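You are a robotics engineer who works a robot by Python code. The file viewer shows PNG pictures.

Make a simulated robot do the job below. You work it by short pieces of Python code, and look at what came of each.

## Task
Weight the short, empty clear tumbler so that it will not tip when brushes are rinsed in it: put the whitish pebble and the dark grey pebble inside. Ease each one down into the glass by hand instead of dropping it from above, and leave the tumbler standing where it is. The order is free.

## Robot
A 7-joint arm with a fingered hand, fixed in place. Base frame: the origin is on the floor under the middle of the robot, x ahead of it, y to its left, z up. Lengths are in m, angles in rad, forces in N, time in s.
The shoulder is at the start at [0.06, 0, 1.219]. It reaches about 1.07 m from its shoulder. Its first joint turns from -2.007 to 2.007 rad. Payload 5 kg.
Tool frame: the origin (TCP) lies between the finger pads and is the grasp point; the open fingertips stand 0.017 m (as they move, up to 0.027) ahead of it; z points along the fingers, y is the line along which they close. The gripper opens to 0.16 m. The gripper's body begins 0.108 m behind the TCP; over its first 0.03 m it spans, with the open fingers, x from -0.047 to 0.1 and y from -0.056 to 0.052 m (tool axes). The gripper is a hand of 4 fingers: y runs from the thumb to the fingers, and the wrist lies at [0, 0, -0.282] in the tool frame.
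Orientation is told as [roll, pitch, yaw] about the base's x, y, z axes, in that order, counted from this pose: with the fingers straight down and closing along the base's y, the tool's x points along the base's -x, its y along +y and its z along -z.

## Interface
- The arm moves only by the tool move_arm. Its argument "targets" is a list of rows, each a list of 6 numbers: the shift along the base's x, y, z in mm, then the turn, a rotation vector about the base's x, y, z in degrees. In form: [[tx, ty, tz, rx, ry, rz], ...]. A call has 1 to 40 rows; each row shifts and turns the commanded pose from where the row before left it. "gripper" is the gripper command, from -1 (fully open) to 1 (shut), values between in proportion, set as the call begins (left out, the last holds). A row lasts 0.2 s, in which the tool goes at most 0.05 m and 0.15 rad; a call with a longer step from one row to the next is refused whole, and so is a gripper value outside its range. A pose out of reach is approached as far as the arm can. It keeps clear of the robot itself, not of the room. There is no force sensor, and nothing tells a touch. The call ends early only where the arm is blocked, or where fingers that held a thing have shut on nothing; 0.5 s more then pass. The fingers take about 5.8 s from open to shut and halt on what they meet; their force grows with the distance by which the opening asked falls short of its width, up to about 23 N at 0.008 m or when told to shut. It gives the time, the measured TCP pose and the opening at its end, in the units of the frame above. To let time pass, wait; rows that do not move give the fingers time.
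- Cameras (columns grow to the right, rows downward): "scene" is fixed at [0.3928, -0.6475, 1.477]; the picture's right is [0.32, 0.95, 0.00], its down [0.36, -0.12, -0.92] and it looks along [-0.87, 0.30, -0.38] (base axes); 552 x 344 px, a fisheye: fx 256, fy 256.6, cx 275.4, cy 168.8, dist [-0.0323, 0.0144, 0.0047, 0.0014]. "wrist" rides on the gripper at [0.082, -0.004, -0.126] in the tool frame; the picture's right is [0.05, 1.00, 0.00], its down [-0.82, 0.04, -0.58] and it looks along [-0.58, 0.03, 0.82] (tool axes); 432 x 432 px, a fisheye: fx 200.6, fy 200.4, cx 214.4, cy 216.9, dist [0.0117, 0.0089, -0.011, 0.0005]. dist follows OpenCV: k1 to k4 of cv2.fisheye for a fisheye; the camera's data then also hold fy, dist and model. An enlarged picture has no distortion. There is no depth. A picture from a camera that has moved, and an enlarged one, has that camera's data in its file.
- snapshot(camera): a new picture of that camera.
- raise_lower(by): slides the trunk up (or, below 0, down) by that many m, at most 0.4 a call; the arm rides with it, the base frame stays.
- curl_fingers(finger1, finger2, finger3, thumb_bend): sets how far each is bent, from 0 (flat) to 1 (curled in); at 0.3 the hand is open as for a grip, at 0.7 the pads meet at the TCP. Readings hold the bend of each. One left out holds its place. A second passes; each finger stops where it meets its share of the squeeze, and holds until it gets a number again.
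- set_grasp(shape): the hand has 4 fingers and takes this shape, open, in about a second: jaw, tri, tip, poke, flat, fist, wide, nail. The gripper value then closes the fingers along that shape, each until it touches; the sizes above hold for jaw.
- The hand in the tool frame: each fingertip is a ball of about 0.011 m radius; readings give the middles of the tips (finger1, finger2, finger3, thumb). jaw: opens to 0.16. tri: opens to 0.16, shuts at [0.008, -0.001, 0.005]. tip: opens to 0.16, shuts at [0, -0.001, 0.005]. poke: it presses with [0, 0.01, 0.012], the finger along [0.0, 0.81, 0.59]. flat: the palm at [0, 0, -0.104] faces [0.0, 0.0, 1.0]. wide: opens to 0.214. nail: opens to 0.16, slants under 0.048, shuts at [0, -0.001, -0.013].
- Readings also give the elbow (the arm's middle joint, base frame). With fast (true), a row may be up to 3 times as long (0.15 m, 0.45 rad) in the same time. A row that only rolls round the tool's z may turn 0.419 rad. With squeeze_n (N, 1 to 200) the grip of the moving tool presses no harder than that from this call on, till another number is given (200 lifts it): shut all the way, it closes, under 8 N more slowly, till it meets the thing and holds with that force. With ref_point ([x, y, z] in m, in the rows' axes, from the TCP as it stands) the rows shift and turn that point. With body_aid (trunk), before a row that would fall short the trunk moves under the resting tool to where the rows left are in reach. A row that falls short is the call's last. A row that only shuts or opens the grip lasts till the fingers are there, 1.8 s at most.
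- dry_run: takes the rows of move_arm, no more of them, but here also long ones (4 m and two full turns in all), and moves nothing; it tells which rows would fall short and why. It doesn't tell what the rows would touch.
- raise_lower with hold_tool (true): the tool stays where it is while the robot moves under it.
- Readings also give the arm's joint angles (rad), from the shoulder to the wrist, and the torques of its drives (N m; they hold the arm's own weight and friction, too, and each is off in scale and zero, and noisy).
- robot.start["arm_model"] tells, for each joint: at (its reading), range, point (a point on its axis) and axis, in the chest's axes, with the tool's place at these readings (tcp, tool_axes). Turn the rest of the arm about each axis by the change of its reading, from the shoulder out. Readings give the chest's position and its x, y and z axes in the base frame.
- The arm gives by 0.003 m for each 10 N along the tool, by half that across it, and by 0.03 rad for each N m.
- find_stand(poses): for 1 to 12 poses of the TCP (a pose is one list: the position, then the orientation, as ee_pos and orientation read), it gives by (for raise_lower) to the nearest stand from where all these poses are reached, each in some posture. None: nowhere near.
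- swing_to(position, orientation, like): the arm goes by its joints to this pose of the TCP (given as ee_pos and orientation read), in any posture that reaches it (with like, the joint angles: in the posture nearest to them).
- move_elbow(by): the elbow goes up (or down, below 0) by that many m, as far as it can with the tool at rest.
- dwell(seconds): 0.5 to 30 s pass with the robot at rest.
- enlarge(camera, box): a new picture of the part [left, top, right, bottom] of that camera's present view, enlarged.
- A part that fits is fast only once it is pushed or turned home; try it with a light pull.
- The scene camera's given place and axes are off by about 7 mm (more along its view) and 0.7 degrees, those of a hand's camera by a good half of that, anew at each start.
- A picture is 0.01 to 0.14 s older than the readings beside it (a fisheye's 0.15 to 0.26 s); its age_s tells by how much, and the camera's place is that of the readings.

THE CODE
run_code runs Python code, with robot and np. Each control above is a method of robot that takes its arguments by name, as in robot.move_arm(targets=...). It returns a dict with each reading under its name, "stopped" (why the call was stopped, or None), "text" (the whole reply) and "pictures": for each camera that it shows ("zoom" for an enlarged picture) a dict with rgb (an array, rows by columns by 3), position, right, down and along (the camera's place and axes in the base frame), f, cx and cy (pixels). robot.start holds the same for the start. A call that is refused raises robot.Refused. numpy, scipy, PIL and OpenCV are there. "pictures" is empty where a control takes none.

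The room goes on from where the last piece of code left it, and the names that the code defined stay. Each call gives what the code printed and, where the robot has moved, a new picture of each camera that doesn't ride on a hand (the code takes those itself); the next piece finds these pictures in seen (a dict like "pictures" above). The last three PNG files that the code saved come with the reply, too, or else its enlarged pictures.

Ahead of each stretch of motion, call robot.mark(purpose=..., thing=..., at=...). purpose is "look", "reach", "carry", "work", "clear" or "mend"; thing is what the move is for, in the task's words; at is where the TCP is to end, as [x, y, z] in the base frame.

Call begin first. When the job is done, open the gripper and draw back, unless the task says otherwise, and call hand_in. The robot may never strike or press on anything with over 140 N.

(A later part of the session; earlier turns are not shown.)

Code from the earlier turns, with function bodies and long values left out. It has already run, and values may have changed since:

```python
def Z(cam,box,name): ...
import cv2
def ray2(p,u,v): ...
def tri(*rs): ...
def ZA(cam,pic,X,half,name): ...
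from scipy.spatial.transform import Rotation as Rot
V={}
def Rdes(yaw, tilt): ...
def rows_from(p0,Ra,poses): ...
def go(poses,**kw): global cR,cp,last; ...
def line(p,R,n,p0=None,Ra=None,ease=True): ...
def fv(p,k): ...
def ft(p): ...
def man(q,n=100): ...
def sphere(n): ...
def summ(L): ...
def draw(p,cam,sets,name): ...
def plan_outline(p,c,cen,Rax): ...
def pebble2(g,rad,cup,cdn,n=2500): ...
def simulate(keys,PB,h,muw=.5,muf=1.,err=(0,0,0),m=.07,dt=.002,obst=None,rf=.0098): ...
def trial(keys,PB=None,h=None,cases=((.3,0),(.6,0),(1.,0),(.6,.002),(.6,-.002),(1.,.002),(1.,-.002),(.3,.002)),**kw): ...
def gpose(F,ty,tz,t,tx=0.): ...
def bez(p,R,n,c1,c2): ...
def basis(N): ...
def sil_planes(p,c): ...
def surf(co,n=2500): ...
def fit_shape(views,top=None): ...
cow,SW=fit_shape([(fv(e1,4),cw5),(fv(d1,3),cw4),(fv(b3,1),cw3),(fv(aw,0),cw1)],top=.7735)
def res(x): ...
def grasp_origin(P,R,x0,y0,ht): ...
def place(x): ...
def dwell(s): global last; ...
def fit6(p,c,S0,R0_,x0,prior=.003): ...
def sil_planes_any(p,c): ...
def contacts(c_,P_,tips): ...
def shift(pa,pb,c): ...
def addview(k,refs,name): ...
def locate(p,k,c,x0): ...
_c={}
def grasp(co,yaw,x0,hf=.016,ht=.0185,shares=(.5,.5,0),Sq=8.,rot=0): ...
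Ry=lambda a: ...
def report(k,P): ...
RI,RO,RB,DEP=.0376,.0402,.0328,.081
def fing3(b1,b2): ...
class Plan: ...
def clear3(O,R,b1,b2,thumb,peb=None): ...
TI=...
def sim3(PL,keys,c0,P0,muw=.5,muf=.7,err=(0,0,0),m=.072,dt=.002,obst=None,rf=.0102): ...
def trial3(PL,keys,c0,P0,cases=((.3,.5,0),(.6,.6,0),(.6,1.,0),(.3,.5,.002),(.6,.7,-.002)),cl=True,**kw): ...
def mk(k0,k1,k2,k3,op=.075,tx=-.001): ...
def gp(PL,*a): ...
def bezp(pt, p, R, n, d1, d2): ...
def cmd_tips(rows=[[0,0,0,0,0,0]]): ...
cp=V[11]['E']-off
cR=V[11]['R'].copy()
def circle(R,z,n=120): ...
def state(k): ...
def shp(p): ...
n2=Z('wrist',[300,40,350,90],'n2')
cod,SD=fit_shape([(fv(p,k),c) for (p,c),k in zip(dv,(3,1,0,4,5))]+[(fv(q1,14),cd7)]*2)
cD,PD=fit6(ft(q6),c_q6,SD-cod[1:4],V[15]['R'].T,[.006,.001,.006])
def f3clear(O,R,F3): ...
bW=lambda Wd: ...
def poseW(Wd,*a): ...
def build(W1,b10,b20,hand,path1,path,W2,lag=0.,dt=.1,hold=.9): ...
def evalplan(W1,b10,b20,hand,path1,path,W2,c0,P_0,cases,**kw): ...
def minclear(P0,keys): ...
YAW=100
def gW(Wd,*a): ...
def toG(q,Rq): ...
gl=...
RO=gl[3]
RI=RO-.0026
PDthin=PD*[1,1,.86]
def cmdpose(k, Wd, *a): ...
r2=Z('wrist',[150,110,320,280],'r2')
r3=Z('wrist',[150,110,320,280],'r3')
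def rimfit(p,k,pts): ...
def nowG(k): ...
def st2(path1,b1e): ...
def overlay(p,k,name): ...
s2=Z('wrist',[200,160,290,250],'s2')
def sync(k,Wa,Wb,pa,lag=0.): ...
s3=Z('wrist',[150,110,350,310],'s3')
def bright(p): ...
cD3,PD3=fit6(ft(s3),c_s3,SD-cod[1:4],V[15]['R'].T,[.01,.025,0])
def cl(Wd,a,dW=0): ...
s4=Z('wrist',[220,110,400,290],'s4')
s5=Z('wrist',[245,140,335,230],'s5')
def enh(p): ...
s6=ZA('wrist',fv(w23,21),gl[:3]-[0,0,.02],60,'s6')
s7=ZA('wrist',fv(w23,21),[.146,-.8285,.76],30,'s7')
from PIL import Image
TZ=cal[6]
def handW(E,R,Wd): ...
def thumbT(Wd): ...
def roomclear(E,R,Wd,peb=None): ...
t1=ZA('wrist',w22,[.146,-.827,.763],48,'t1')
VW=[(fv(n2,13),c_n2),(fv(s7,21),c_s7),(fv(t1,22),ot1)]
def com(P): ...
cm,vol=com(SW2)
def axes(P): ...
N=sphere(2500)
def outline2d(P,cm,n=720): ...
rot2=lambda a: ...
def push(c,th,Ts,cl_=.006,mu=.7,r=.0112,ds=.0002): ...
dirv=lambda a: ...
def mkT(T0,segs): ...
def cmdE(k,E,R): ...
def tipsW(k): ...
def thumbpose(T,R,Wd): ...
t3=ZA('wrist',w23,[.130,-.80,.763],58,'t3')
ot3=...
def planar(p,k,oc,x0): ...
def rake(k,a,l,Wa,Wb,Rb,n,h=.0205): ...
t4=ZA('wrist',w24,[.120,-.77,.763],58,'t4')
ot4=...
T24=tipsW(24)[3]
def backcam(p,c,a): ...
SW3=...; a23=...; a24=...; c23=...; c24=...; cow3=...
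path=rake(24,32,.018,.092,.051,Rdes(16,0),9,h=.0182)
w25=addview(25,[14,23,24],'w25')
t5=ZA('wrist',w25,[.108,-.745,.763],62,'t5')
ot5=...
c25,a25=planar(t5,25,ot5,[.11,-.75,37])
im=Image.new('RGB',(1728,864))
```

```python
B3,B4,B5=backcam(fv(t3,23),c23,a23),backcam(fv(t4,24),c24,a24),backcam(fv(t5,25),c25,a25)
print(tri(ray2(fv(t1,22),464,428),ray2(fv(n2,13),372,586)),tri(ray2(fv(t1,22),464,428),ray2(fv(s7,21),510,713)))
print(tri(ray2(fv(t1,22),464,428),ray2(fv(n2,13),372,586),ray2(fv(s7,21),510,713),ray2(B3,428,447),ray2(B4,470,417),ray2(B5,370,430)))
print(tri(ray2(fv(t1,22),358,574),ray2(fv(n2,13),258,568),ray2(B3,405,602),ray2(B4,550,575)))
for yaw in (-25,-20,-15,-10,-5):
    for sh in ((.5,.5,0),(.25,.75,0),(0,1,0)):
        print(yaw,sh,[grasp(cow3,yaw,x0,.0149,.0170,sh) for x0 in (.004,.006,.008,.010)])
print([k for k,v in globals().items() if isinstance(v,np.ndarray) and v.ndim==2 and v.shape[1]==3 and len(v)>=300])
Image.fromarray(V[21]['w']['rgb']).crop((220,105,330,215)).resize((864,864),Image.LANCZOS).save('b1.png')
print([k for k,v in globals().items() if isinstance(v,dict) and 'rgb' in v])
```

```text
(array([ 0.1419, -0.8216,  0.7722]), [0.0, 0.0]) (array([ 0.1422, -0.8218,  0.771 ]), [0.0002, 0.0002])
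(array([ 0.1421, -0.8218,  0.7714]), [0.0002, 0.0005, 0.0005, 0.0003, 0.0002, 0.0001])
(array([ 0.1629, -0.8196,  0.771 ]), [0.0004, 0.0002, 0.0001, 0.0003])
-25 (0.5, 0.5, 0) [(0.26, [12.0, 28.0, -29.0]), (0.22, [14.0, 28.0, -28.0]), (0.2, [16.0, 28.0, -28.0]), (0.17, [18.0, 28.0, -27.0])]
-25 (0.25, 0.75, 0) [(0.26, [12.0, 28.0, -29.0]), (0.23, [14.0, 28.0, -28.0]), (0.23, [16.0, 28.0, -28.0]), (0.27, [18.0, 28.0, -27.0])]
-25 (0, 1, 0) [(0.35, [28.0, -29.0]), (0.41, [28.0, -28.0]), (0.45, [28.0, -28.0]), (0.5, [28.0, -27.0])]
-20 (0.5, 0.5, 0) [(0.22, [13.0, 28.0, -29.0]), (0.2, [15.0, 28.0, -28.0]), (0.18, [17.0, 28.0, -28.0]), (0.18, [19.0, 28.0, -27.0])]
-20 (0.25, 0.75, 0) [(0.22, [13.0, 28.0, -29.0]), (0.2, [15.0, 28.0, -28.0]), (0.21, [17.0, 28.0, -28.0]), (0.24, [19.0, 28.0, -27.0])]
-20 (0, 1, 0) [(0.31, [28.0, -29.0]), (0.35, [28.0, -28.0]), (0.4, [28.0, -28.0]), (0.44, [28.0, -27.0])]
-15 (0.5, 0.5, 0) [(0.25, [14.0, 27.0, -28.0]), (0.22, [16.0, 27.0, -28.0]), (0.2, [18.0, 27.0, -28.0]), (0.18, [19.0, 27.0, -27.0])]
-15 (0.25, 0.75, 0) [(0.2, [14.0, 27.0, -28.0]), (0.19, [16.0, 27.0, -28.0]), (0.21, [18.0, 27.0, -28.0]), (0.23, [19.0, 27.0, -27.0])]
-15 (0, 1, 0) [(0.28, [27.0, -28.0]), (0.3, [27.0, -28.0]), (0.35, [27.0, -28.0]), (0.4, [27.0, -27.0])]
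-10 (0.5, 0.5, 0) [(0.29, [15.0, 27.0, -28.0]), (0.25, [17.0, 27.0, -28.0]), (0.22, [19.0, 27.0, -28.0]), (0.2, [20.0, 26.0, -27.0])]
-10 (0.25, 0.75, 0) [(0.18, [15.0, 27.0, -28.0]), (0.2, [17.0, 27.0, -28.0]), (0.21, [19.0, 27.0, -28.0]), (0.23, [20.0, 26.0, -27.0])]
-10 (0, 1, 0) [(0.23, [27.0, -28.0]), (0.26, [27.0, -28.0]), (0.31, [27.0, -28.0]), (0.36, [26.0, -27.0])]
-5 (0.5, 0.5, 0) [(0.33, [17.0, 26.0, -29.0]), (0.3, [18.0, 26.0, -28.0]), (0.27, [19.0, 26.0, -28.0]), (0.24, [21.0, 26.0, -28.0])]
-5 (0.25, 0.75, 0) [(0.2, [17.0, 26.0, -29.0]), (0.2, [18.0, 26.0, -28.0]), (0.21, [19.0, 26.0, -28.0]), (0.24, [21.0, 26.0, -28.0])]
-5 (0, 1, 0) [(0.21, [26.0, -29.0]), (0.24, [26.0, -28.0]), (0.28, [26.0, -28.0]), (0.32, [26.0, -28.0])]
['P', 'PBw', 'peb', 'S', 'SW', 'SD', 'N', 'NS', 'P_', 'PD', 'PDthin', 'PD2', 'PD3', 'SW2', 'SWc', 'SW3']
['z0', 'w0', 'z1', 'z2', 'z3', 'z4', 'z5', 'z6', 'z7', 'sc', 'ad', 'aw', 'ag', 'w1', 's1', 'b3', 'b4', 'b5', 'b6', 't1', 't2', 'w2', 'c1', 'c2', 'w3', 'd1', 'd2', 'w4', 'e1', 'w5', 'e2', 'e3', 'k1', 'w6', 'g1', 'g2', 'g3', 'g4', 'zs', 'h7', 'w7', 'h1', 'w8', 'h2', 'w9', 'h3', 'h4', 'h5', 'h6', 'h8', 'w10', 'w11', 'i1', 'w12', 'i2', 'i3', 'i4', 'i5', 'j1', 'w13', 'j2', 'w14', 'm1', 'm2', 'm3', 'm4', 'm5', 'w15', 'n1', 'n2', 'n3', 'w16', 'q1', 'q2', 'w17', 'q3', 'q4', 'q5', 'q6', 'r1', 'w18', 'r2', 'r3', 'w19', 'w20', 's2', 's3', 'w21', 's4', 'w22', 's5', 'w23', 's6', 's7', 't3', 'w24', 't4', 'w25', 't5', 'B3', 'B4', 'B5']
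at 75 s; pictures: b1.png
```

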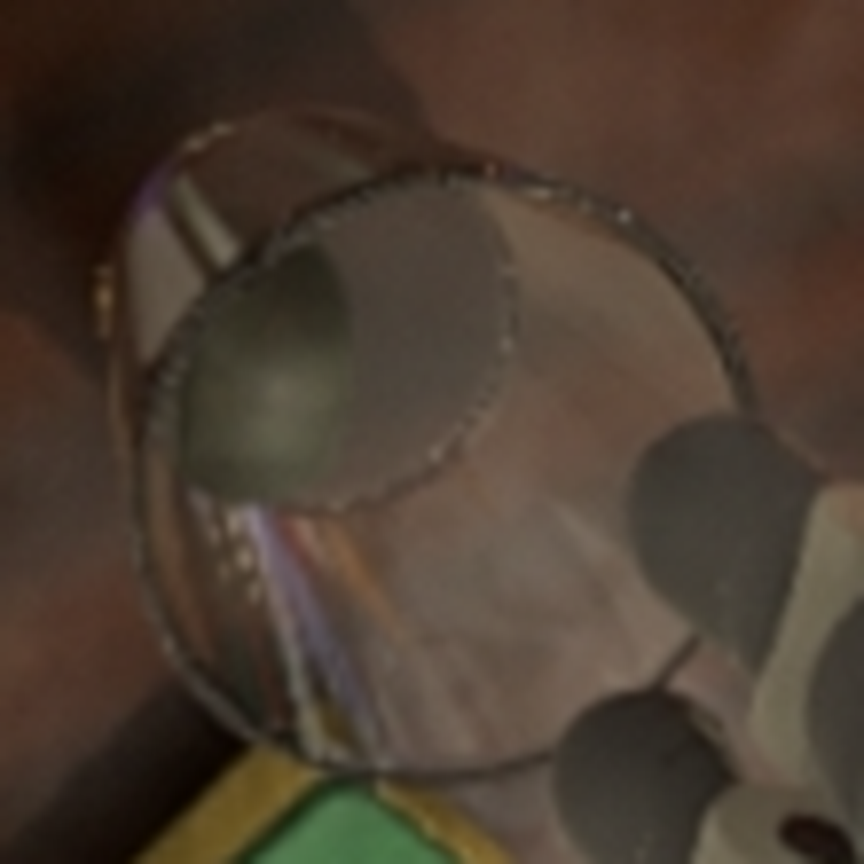

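```python
for it in range(4):
    cow3,SW3=fit_shape(VW+[(backcam(fv(t3,23),c23,a23),ot3),(backcam(fv(t4,24),c24,a24),ot4),(backcam(fv(t5,25),c25,a25),ot5)],top=TZ+.024)
    SWc=SW3-cm;c23,a23=planar(t3,23,ot3,[*c23,a23]);c24,a24=planar(t4,24,ot4,[*c24,a24]);c25,a25=planar(t5,25,ot5,[*c25,a25])
print(com(SW3));_c.clear()
for a in range(0,360,30):
    i=(N@[np.cos(np.radians(a)),np.sin(np.radians(a)),0]).argmax();print(a,(SW3[i]-[*cm[:2],TZ]).round(4))
for yaw in (-20,-15,-10):
    for sh in ((.5,.5,0),(.25,.75,0),(0,1,0)):
        print(yaw,sh,[grasp(cow3,yaw,x0,.0149,.0170,sh) for x0 in (.004,.006,.008,.010)])
```

```text
rms 0.00043 centre [ 0.1456 -0.8271  0.7625] height 0.0256
c [ 0.1366 -0.802 ] rot 17.86875398351405 rms 0.00042706845385186225 0.00024073405282026188
c [ 0.121  -0.7682] rot 36.030824060128886 rms 0.0004563315180047662 0.0003250135091645794
c [ 0.1123 -0.7509] rot 42.418072165755824 rms 0.00043825173947992696 0.00010927330538306678
rms 0.00045 centre [ 0.1451 -0.8271  0.7621] height 0.0255
c [ 0.1369 -0.8019] rot 17.2497165045897 rms 0.00029214920839434265 4.599358547394657e-05
c [ 0.1213 -0.768 ] rot 35.410866320734804 rms 0.0003211737150110596 0.0001298638180152454
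c [ 0.1126 -0.7507] rot 41.877259453709506 rms 0.0002816335496831506 -0.00010220612550493136
rms 0.00048 centre [ 0.1449 -0.8271  0.762 ] height 0.0255
c [ 0.1371 -0.8019] rot 16.884216029865254 rms 0.0002655027311698521 -6.169638205222056e-06
c [ 0.1214 -0.768 ] rot 35.05032235827008 rms 0.00029088612429689647 7.255141619072487e-05
c [ 0.1127 -0.7506] rot 41.51371731389796 rms 0.00024688464066132104 -0.00016409279409095184
rms 0.00049 centre [ 0.1448 -0.8271  0.7619] height 0.0254
c [ 0.1371 -0.8019] rot 16.6831726375873 rms 0.0002588571342716892 -2.4930781936589473e-05
c [ 0.1215 -0.768 ] rot 34.81956587081564 rms 0.0002806732610555251 4.991176857650247e-05
c [ 0.1128 -0.7506] rot 41.28390476350772 rms 0.00023746743029551143 -0.00018931597715999754
(array([ 0.1452, -0.8269,  0.7619]), np.float64(2.4891826495096025e-05))
0 [0.0251 0.002  0.0109]
30 [0.0236 0.0083 0.0106]
60 [0.0174 0.0137 0.0107]
90 [0.0002 0.0178 0.0115]
120 [-0.0194  0.0131  0.0122]
150 [-0.029   0.0042  0.0141]
180 [-0.0306 -0.0015  0.0156]
210 [-0.0294 -0.0056  0.0167]
240 [-0.0212 -0.0131  0.0166]
270 [-0.0002 -0.0189  0.0151]
300 [ 0.0165 -0.0151  0.0134]
330 [ 0.0222 -0.0093  0.0119]
-20 (0.5, 0.5, 0) [(0.4, [13.0, 28.0, -28.0]), (0.4, [15.0, 28.0, -28.0]), (0.4, [17.0, 28.0, -27.0]), (0.41, [18.0, 28.0, -27.0])]
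-20 (0.25, 0.75, 0) [(0.4, [13.0, 28.0, -28.0]), (0.39, [15.0, 28.0, -28.0]), (0.38, [17.0, 28.0, -27.0]), (0.39, [18.0, 28.0, -27.0])]
-20 (0, 1, 0) [(0.42, [28.0, -28.0]), (0.41, [28.0, -28.0]), (0.4, [28.0, -27.0]), (0.42, [28.0, -27.0])]
-15 (0.5, 0.5, 0) [(0.4, [14.0, 27.0, -28.0]), (0.4, [16.0, 27.0, -28.0]), (0.4, [18.0, 27.0, -27.0]), (0.38, [19.0, 27.0, -27.0])]
-15 (0.25, 0.75, 0) [(0.38, [14.0, 27.0, -28.0]), (0.38, [16.0, 27.0, -28.0]), (0.38, [18.0, 27.0, -27.0]), (0.37, [19.0, 27.0, -27.0])]
-15 (0, 1, 0) [(0.39, [27.0, -28.0]), (0.39, [27.0, -28.0]), (0.39, [27.0, -27.0]), (0.39, [27.0, -27.0])]
-10 (0.5, 0.5, 0) [(0.39, [16.0, 27.0, -28.0]), (0.37, [17.0, 27.0, -28.0]), (0.37, [19.0, 27.0, -28.0]), (0.37, [20.0, 26.0, -27.0])]
-10 (0.25, 0.75, 0) [(0.37, [16.0, 27.0, -28.0]), (0.35, [17.0, 27.0, -28.0]), (0.35, [19.0, 27.0, -28.0]), (0.36, [20.0, 26.0, -27.0])]
-10 (0, 1, 0) [(0.37, [27.0, -28.0]), (0.36, [27.0, -28.0]), (0.37, [27.0, -28.0]), (0.38, [26.0, -27.0])]
at 75 s; pictures: none, as the robot has not moved
```

```python
print('dark',[grasp(cod,np.degrees(V[15]['st']['orientation'][2]),x,.0149,.0170) for x in (.004,.006)],'old white',[grasp(cow,y,.006,.0149,.0170) for y in (60,70,80)])
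cw=np.r_[c25,0]+Rot.from_euler('z',a25,degrees=True).as_matrix()@np.r_[cow3[1:3]-cm[:2],0]
Rgp=Rdes(a25-11.5,0);Eg=cw-Rgp@[.0072,.0003,0]+[0,0,TZ+.0208]
print(cw,Eg,V[25]['R'].T@(cw-V[25]['E']),roomclear(Eg,Rgp,.05))
pg,Rgc=cmdE(25,Eg,Rgp);path=line(pg,Rgc,4)
Pw=SWc@Rot.from_euler('z',a25,degrees=True).as_matrix().T+[*c25,cm[2]]
print([roomclear(p+V[25]['E']-V[25]['cmd'],R,.05,Pw)['peb'] for p,R in [(cp,cR)]+path])
t=robot.dry_run(targets=rows_from(cp,cR,path))['text'];assert t.startswith('every'),t
robot.mark(purpose='reach',thing='whitish pebble',at=pg.tolist())
go(path)
w26=addview(26,[23,24,25],'w26');V[26]['cR']=cR.copy();print(tipsW(26))
t6=ZA('wrist',w26,[*cw[:2],.763],62,'t6')
```

```text
dark [(0.3, [15.0, 28.0, -30.0]), (0.26, [17.0, 28.0, -30.0])] old white [(0.48, [16.0, 27.0, -28.0]), (0.55, [18.0, 26.0, -27.0]), (0.66, [19.0, 26.0, -27.0])]
[ 0.1115 -0.752   0.    ] [ 0.1179 -0.7486  0.7698] [ 0.0019 -0.0042  0.7703] {'glass': 161.9, 'tray': 45.8, 'pad': 65.6, 'h': [14.4, 14.4, 35.8, 17.3], 'reach': 0.7693}
[-1.1, 0.9, 4.0, 6.5, 5.7]
{'stopped': None, 'time': 76.4, 'ee_pos': [0.1177, -0.7481, 0.7718], 'orientation': [0.006, -0.005, 0.516], 'width': 0.0505, 'bend': [0.57, 0.57, 0.02, 0.58], 'fingertips': [[0.0298, 0.0361, 0.0061], [0.0008, 0.036, 0.0061], [-0.03, 0.1236, -0.0146], [-0.0006, -0.0393, 0.0053]], 'joint angles': [1.454, 1.51, -0.138, 0.567, -0.195, 1.267, 2.306], 'joint torques': [-0.45, -36.08, -0.67, -10.81, 0.17, 0.0, -0.14]}
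cam-derived tcp [ 0.1188 -0.7476  0.7688] cmd [ 0.1167 -0.7497  0.7707] rot err deg [ 0.378   0.1813 -0.2249]
cal [-0.005   0.0029  0.0021 -0.001  -0.0025 -0.0023  0.7491] matches [24, 80, 48] E [ 0.1189 -0.7477  0.771 ] E-cmd [0.0022 0.002  0.0003]
[[ 0.0752 -0.7308  0.016 ]
 [ 0.1005 -0.7167  0.0161]
 [ 0.0843 -0.6254  0.0376]
 [ 0.1387 -0.7816  0.0164]]
t6 3.18 times; it has an f, cx and cy of its own (432, 432, 3) {'position': [0.0495, -0.7923, 0.8942], 'right': [-0.5386, 0.8426, 0.0062], 'down': [0.6883, 0.4357, 0.58], 'along': [0.486, 0.3166, -0.8146], 'f': 638.0, 'cx': 217.2, 'cy': 291.9, 'age_s': 0.187}
at 76 s; pictures: scene, w26.png, t6.png
```

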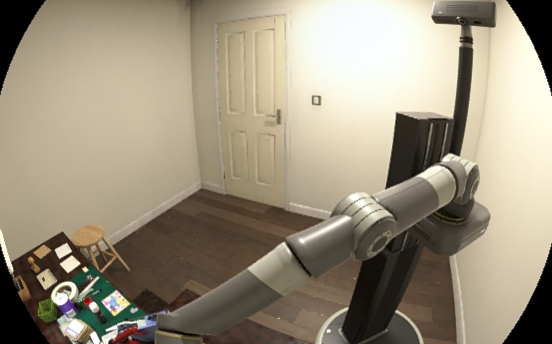

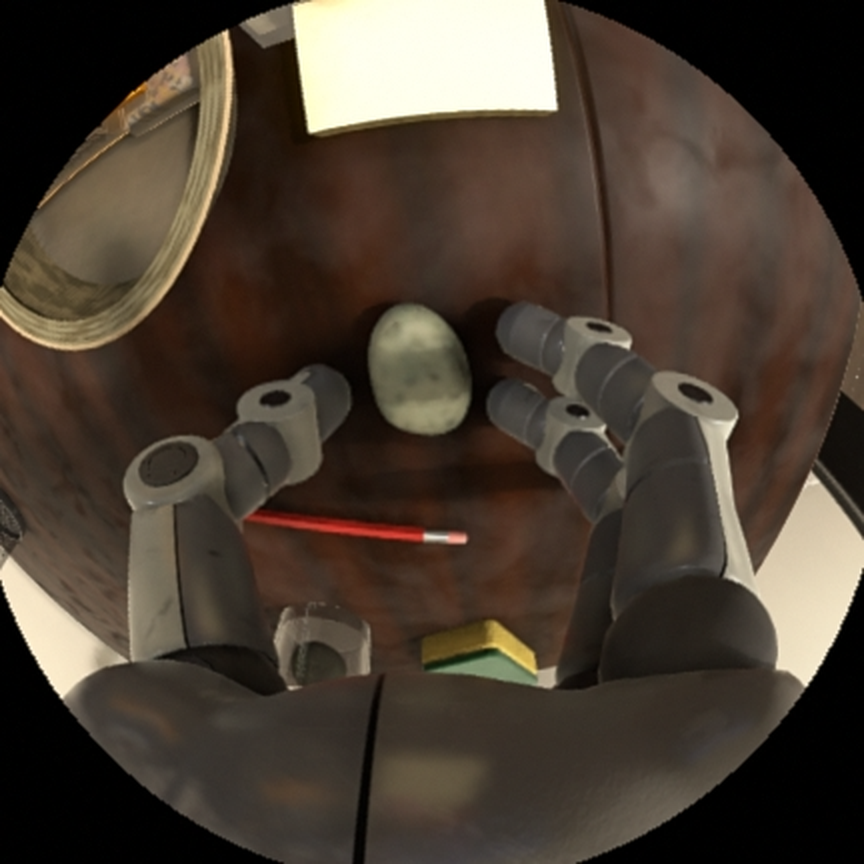

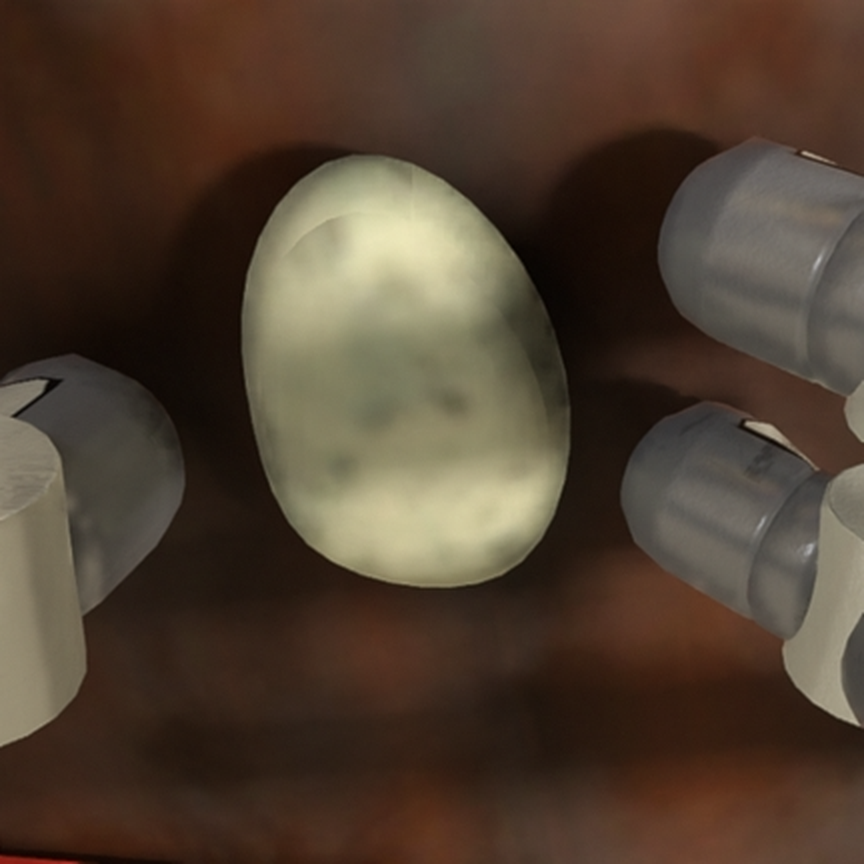

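```python
print(V[26]['R'].T@(np.r_[cw[:2],.762]-V[26]['E']))
Rq=cR@Rot.from_euler('x',.7,degrees=True).as_matrix();print((Rq-cR)[2,1])
assert (Rq-cR)[2,1]<0
pq=cp+[0,0,-.0011]+cR@[.001,-.0003,0]
path=[(pq,Rq)]*2
t=robot.dry_run(targets=rows_from(cp,cR,path))['text'];assert t.startswith('every'),t
go([(pq,Rq)]*9,gripper=1,squeeze_n=12)
w27=addview(27,[24,25,26],'w27');V[27]['cR']=cR.copy();print(tipsW(27))
BOX=[150,125,274,249]
t7=Z('wrist',BOX,'t7')
```

```text
[ 0.0085 -0.0002  0.009 ]
-0.012216955977616519
{'stopped': None, 'time': 78.7, 'ee_pos': [0.1192, -0.7502, 0.7697], 'orientation': [-0.008, -0.002, 0.518], 'width': 0.0269, 'bend': [0.68, 0.62, 0.11, 0.62], 'fingertips': [[0.0299, 0.0164, 0.0064], [0.0003, 0.0254, 0.0061], [-0.0295, 0.1147, -0.0059], [-0.0006, -0.0281, 0.0031]], 'joint angles': [1.456, 1.499, -0.131, 0.592, -0.185, 1.236, 2.311], 'joint torques': [-0.33, -35.97, -1.07, -10.71, -0.03, 0.02, -0.13]}
cam-derived tcp [ 0.1194 -0.7495  0.7677] cmd [ 0.116  -0.7504  0.7696] rot err deg [ 0.2691  0.2434 -0.2208]
cal [-0.005   0.0029  0.0021 -0.0011 -0.0026 -0.0023  0.7491] matches [74, 53, 120] E [ 0.1185 -0.7492  0.7688] E-cmd [ 0.0025  0.0012 -0.0008]
[[ 0.0844 -0.7498  0.0133]
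 [ 0.1056 -0.7273  0.0136]
 [ 0.0871 -0.635   0.0251]
 [ 0.133  -0.7733  0.0169]]
t7 3.14 times; it has an f, cx and cy of its own (432, 432, 3) {'position': [0.0495, -0.7926, 0.8933], 'right': [-0.5386, 0.8425, -0.007], 'down': [0.6854, 0.443, 0.5779], 'along': [0.49, 0.3064, -0.816], 'f': 629.0, 'cx': 224.6, 'cy': 323.8, 'age_s': 0.17}
at 79 s; pictures: scene, w27.png, t7.png
```

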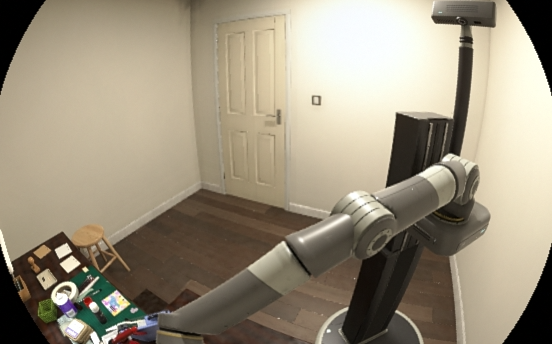

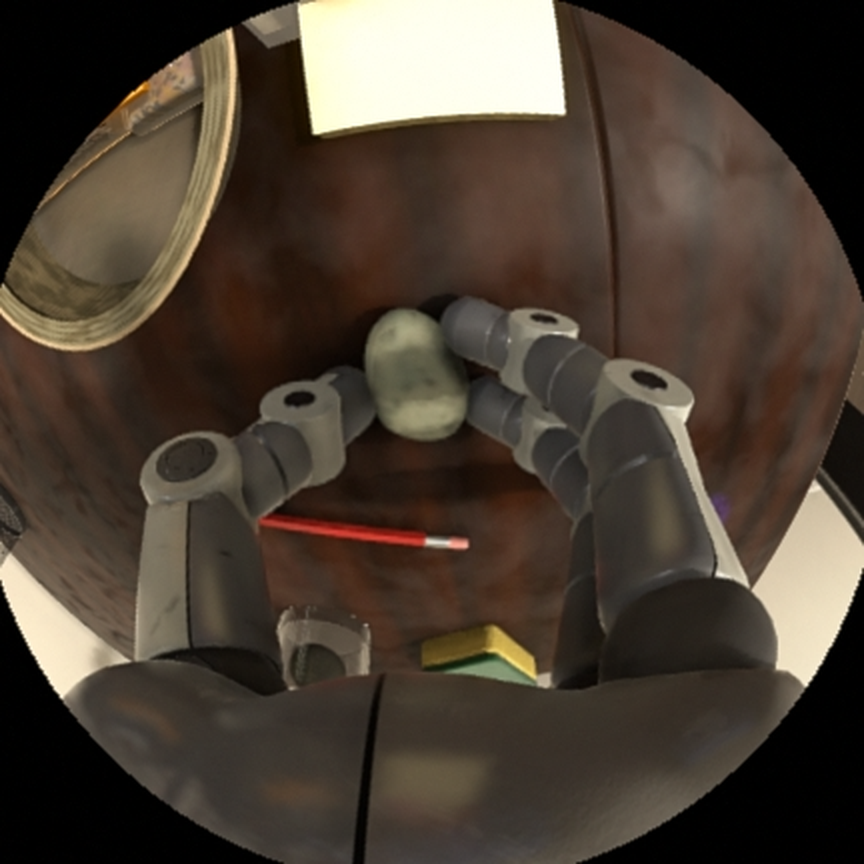

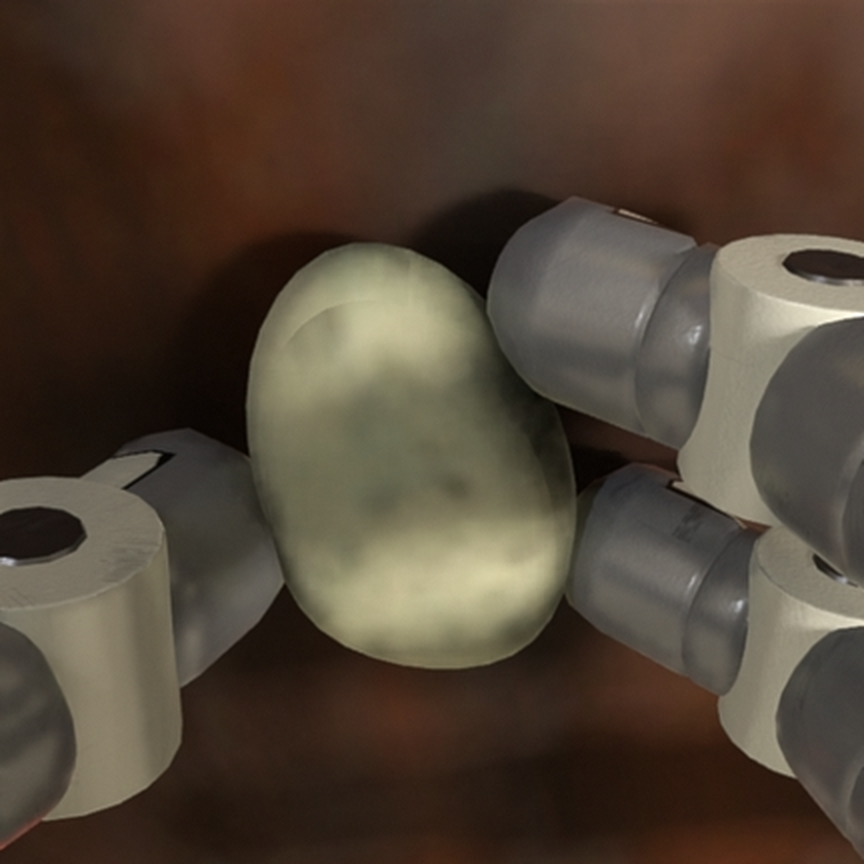

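```python
robot.mark(purpose='carry',thing='whitish pebble',at=[.365,-.682,.868])
path=line(cp+[0,.001,.011],cR,4)
t=robot.dry_run(targets=rows_from(cp,cR,path))['text'];assert t.startswith('every'),t
go(path)
t8=Z('wrist',BOX,'t8')
import time;time.sleep(1.5)
t9=Z('wrist',BOX,'t9')
def shf(a,b,box=(150,150,260,310)):
    g=lambda p:cv2.GaussianBlur(cv2.cvtColor(p['rgb'],cv2.COLOR_RGB2GRAY).astype(np.float32),(0,0),1.2)
    A_,B_=g(a),g(b);x0,y0,x1,y1=box;r=cv2.matchTemplate(B_,A_[y0:y1,x0:x1],cv2.TM_CCOEFF_NORMED);_,m,_,l=cv2.minMaxLoc(r);return l[0]-x0,l[1]-y0,round(m,3)
print(shf(t7,t8,(120,115,290,340)),shf(t8,t9,(120,115,290,340)))
```

```text
{'stopped': None, 'time': 79.8, 'ee_pos': [0.118, -0.7488, 0.7807], 'orientation': [-0.01, -0.002, 0.518], 'width': 0.0264, 'bend': [0.68, 0.62, 0.27, 0.62], 'fingertips': [[0.0294, 0.0152, 0.0051], [0.0003, 0.0254, 0.0061], [-0.03, 0.095, 0.0061], [-0.0003, -0.0272, 0.0034]], 'joint angles': [1.454, 1.461, -0.131, 0.642, -0.18, 1.222, 2.311], 'joint torques': [-0.32, -35.77, -1.18, -12.01, -0.09, 0.25, -0.06]}
t8 3.14 times; it has an f, cx and cy of its own (432, 432, 3) {'position': [0.0486, -0.7907, 0.906], 'right': [-0.54, 0.8416, -0.0075], 'down': [0.6835, 0.4437, 0.5796], 'along': [0.4911, 0.3079, -0.8149], 'f': 629.0, 'cx': 224.6, 'cy': 323.8, 'age_s': 0.187}
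t9 3.14 times; it has an f, cx and cy of its own (432, 432, 3) {'position': [0.0486, -0.7907, 0.906], 'right': [-0.54, 0.8416, -0.0075], 'down': [0.6835, 0.4437, 0.5796], 'along': [0.4911, 0.3079, -0.8149], 'f': 629.0, 'cx': 224.6, 'cy': 323.8, 'age_s': 0.187}
(0, 0, 0.992) (0, 0, 1.0)
at 80 s; pictures: scene, t8.png, t9.png
```

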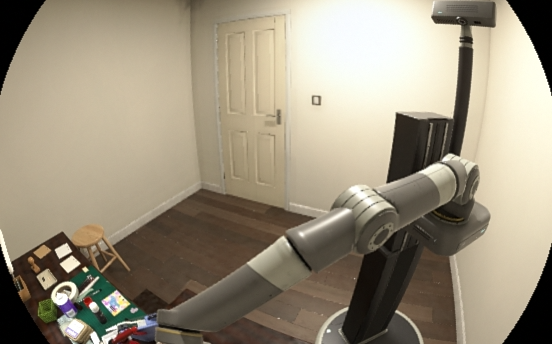

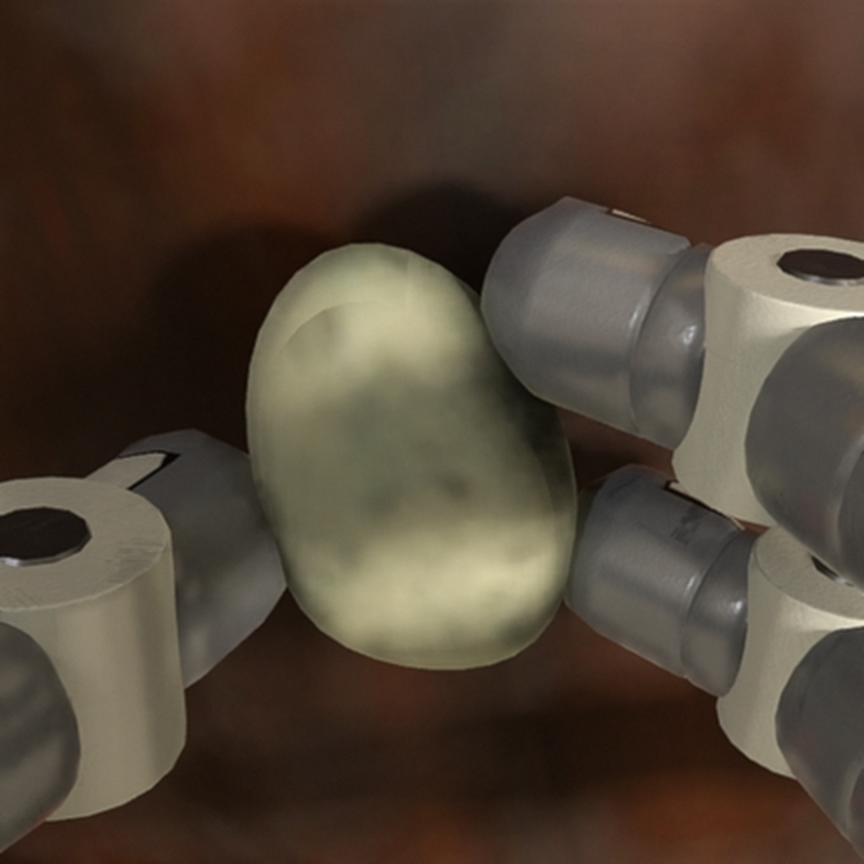

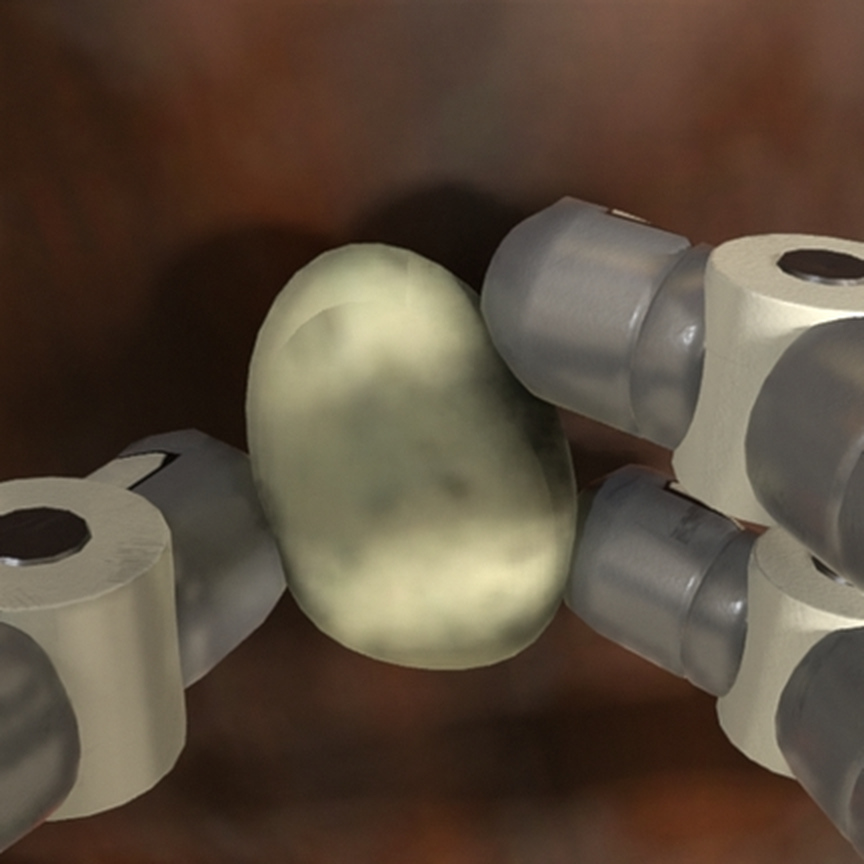

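```python
ot9=man([(360,243),(400,248),(438,264),(470,290),(505,328),(535,370),(558,415),(573,465),(577,520),(569,580),(548,625),(512,656),(470,668),(430,669),(380,661),(335,642),(302,613),(280,568),(262,510),(249,450),(247,390),(258,332),(283,287),(320,254)])
SB=SW3-com(SW3)[0]
R0w=V[27]['R'].T@Rot.from_euler('z',a25,degrees=True).as_matrix()
c7,a7=planar(t7,27,ot9,[*c25,a25])
cW=V[27]['R'].T@(np.r_[c7,cm[2]]+Rot.from_euler('z',a7,degrees=True).as_matrix()@(com(SW3)[0]-cm)-V[27]['E']);RW=V[27]['R'].T@Rot.from_euler('z',a7,degrees=True).as_matrix();PW=SB@RW.T;print(cW)
contacts(cW,PW,last['fingertips'])
cW2,PW2=fit6(ft(t9),ot9,SB,R0w,cW);contacts(cW2,PW2,last['fingertips'])
Rz=Rot.from_euler('z',YAW,degrees=True).as_matrix();g0=np.array([.3414,-.6985,.841])
for k in range(16,22):
    st=V[k]['st'];print(k,st['width'],st['bend'],[np.round(c[1],4) for c in st['fingertips']],np.round([Rz.T@(V[k]['E']+V[k]['R']@np.array(c)-g0) for c in st['fingertips']],4).tolist())
print(Rz.T@(gl[:3]-g0),RI,RO,RB)
im=Image.new('RGB',(1728,1152))
for i,p in enumerate((r3,r2,s2,s3,s4,s6)): im.paste(Image.fromarray(np.clip(p['rgb']*1.0,0,255).astype(np.uint8)).resize((576,576),Image.LANCZOS),(576*(i%3),576*(i//3)))
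im.save('cmp.png')
```

```text
c [ 0.1136 -0.752 ] rot 46.622108693839074 rms 0.0003392449435257736 -0.0002288295621353212
[ 0.0069 -0.0005  0.007 ]
   -3.6 [ 0.6833  0.7014 -0.2026]
   -4.1 [ 0.0971  0.9812 -0.1668]
   -4.1 [-0.2387 -0.9658 -0.1017]
c [ 0.0071 -0.0005  0.0067] rot [-0.3828 -1.8077 -5.2403] rms 0.00029
   -3.7 [ 0.6678  0.7089 -0.2268]
   -4.1 [-0.0643  0.9848 -0.1614]
   -4.1 [-0.2716 -0.96   -0.0681]
16 0.0305 [0.66, 0.61, 0.27, 0.62] [np.float64(0.019), np.float64(0.0288), np.float64(0.0946), np.float64(-0.0282)] [[-0.0166, -0.0115, 0.0133], [0.0129, -0.0028, 0.0089], [0.0429, 0.0568, -0.0187], [0.013, -0.0535, 0.035]]
17 0.0375 [0.64, 0.59, 0.27, 0.6] [np.float64(0.0231), np.float64(0.0323), np.float64(0.0946), np.float64(-0.0325)] [[-0.0173, -0.0094, 0.004], [0.0123, -0.0013, -0.0005], [0.0427, 0.0546, -0.0282], [0.013, -0.0584, 0.0302]]
18 0.0377 [0.64, 0.59, 0.27, 0.6] [np.float64(0.0227), np.float64(0.0331), np.float64(0.0946), np.float64(-0.0325)] [[-0.0157, -0.011, -0.0335], [0.0144, -0.0006, -0.0311], [0.0446, 0.0609, -0.0279], [0.0147, -0.0662, -0.0328]]
19 0.0618 [0.55, 0.53, 0.01, 0.55] [np.float64(0.0407), np.float64(0.0453), np.float64(0.1249), np.float64(-0.041)] [[-0.015, -0.0019, -0.0591], [0.0157, 0.0027, -0.0601], [0.0459, 0.0803, -0.0333], [0.0145, -0.0835, -0.0644]]
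20 0.13 [0.38, 0.38, 0.02, 0.38] [np.float64(0.075), np.float64(0.0748), np.float64(0.1236), np.float64(-0.0783)] [[-0.0125, 0.01, -0.0618], [0.0175, 0.0098, -0.0625], [0.0488, 0.0577, -0.0426], [0.0168, -0.1432, -0.0682]]
21 0.1307 [0.38, 0.38, 0.02, 0.38] [np.float64(0.075), np.float64(0.0756), np.float64(0.1236), np.float64(-0.0783)] [[-0.0166, 0.0158, 0.0386], [0.0137, 0.0165, 0.0383], [0.0434, 0.0644, 0.0595], [0.0126, -0.1374, 0.0408]]
[-0.0012  0.0033  0.    ] 0.03743501284432615 0.040035012844326145 0.0328
at 80 s; pictures: cmp.png
```

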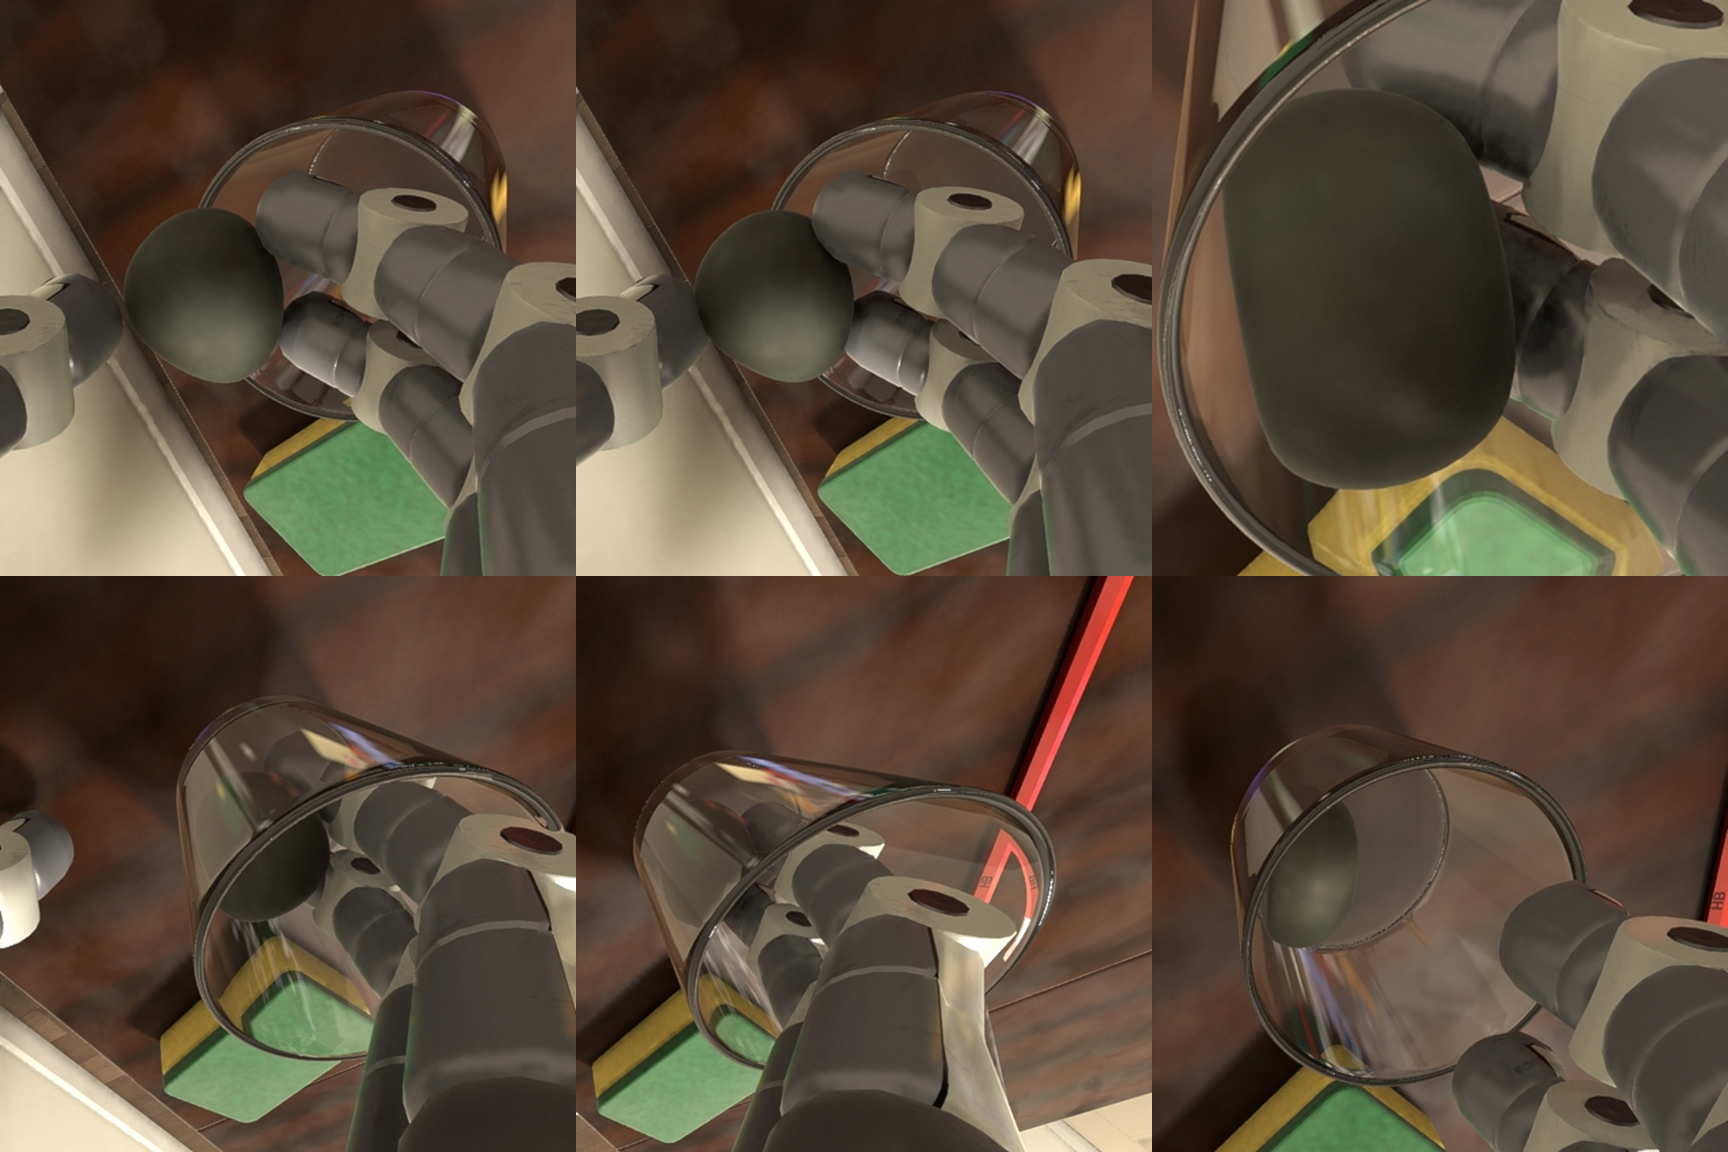

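```python
tt=Z('wrist',[190,120,350,280],'tt')
J=fing3(.3+(.0905-.0155)/.2,.3+(.0905-.0256)/.2);print(J)
S3=sphere(300)
draw(tt,ft(tt),[(J[f,l]+.011*S3,(0,255,0) if f==0 else (255,255,0),1) for f in(0,1) for l in (0,1,2)]+[(J[f,:3]+[.0115,0,0],(255,0,0),0) for f in (0,1)]+[(cW+PW,(0,255,255),1)],'o1')
draw(t9,ft(t9),[(np.r_[0,q]+.013*S3,(0,255,0),1) for q in TI(.63)]+[(cW+PW,(0,255,255),1)]+[(J[f,0]+.011*S3,(255,255,0),1) for f in(0,1)],'o2');print(TI(.63))
```

```text
tt 2.12 times; it has an f, cx and cy of its own (432, 432, 3) {'position': [0.0486, -0.7907, 0.906], 'right': [-0.54, 0.8416, -0.0075], 'down': [0.6835, 0.4437, 0.5796], 'along': [0.4911, 0.3079, -0.8149], 'f': 425.7, 'cx': 56.9, 'cy': 267.4, 'age_s': 0.187}
[[[ 0.03    0.0155  0.0064]
  [ 0.03    0.0344 -0.0096]
  [ 0.03    0.0514 -0.0475]
  [ 0.03    0.037  -0.108 ]]

 [[ 0.      0.0256  0.0064]
  [ 0.      0.0438 -0.0105]
  [ 0.      0.058  -0.0495]
  [ 0.      0.037  -0.108 ]]]
[[-0.0275  0.0037]
 [-0.0365 -0.0195]
 [-0.058  -0.054 ]]
at 80 s; pictures: tt.png, o1.png, o2.png
```

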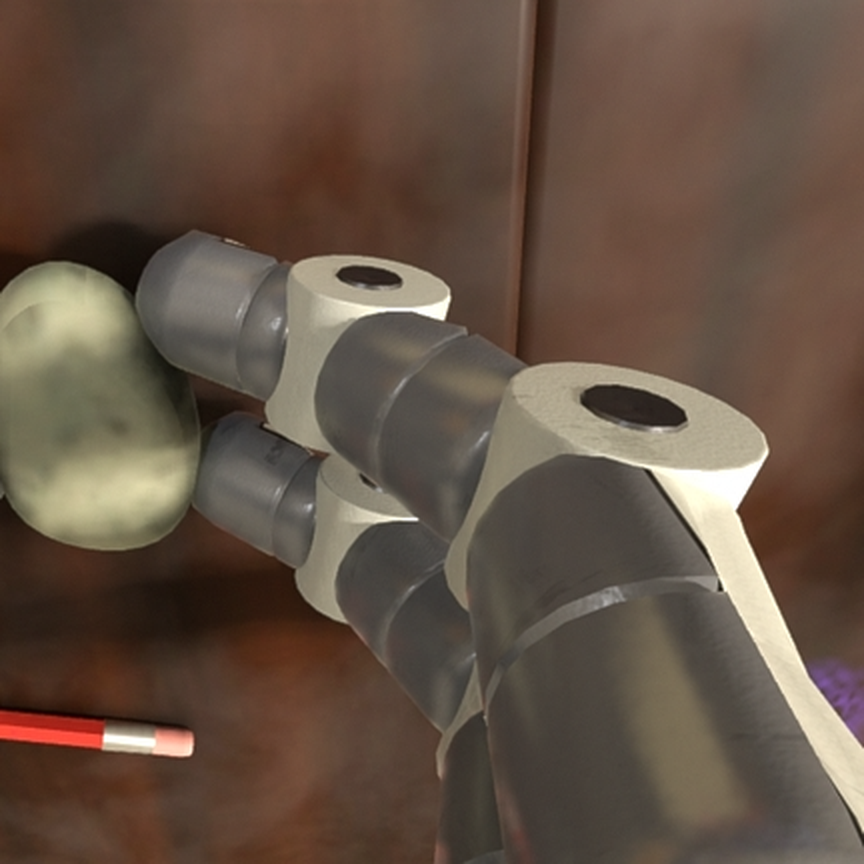

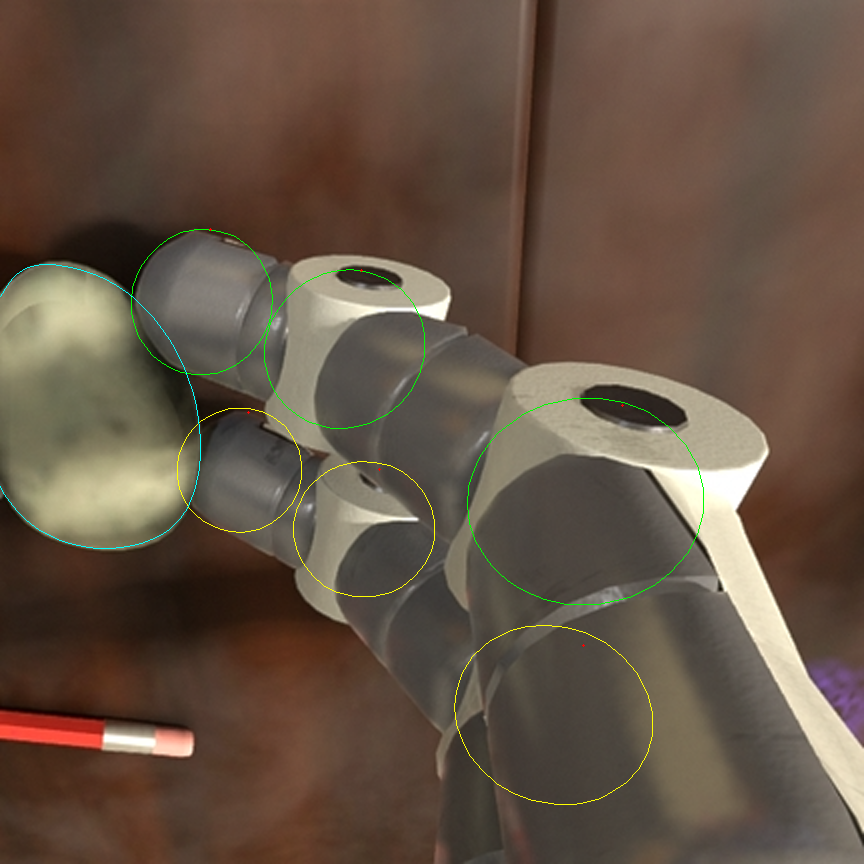

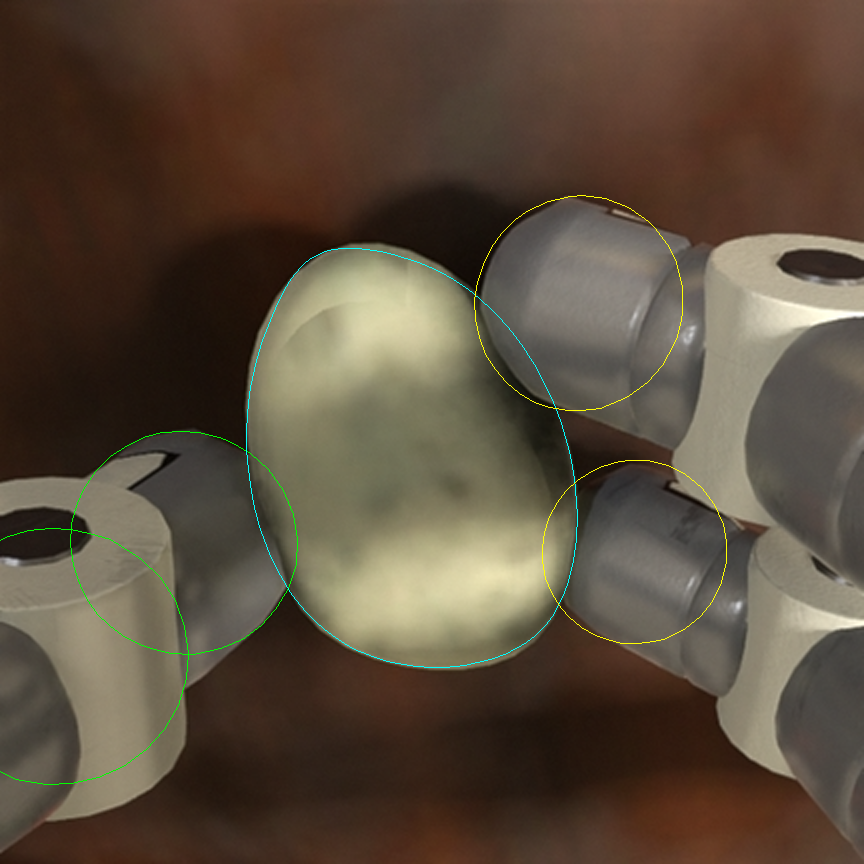

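```python
w28=addview(28,[25,26,27],'w28');V[28]['cR']=cR.copy()
u1=Z('wrist',[130,285,202,357],'u1')
def gam(p,name,g=.55,s=2):
    a=(255*(p['rgb']/255.)**g).astype(np.uint8);Image.fromarray(a).resize((a.shape[1]*s,a.shape[0]*s),Image.LANCZOS).save(name+'.png')
gam(u1,'u1',.7);gam(s6,'b1',.7)
print([ (k,np.linalg.norm(np.array(V[k]['w']['position'])-s6['position']).round(4)) for k in (19,20,21)],[ (k,np.linalg.norm(np.array(V[k]['w']['position'])-s5['position']).round(4)) for k in (19,20,21)])
gam(s5,'b2',.7);print(np.ptp(SD,axis=0),np.ptp(PD,axis=0),np.ptp(PDthin,axis=0),np.ptp(PD3,axis=0),axes(SD),len(PDthin),PDthin.mean(0))
```

```text
cam-derived tcp [ 0.1187 -0.7474  0.7806] cmd [ 0.116  -0.7494  0.7806] rot err deg [ 0.3115  0.1303 -0.1235]
cal [-0.005   0.0029  0.0021 -0.0011 -0.0025 -0.0023  0.7492] matches [55, 112, 112] E [ 0.1179 -0.7482  0.7786] E-cmd [ 0.0019  0.0012 -0.002 ]
u1 3.95 times; it has an f, cx and cy of its own (432, 432, 3) {'position': [0.0486, -0.7907, 0.906], 'right': [-0.54, 0.8416, -0.0075], 'down': [0.6835, 0.4437, 0.5796], 'along': [0.4911, 0.3079, -0.8149], 'f': 792.6, 'cx': 455.6, 'cy': -280.4, 'age_s': 0.187}
[(19, np.float64(0.1019)), (20, np.float64(0.1031)), (21, np.float64(0.0))] [(19, np.float64(0.0205)), (20, np.float64(0.0)), (21, np.float64(0.1031))]
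[0.0416 0.0441 0.0344] [0.0445 0.0413 0.0344] [0.0445 0.0413 0.0296] [0.0442 0.0414 0.0345] (np.float64(-59.00000000000001), np.float64(0.046293889186571624), np.float64(38.0), np.float64(0.04014446612539091)) 2500 [-0.  0. -0.]
at 80 s; pictures: u1.png, b1.png, b2.png
```

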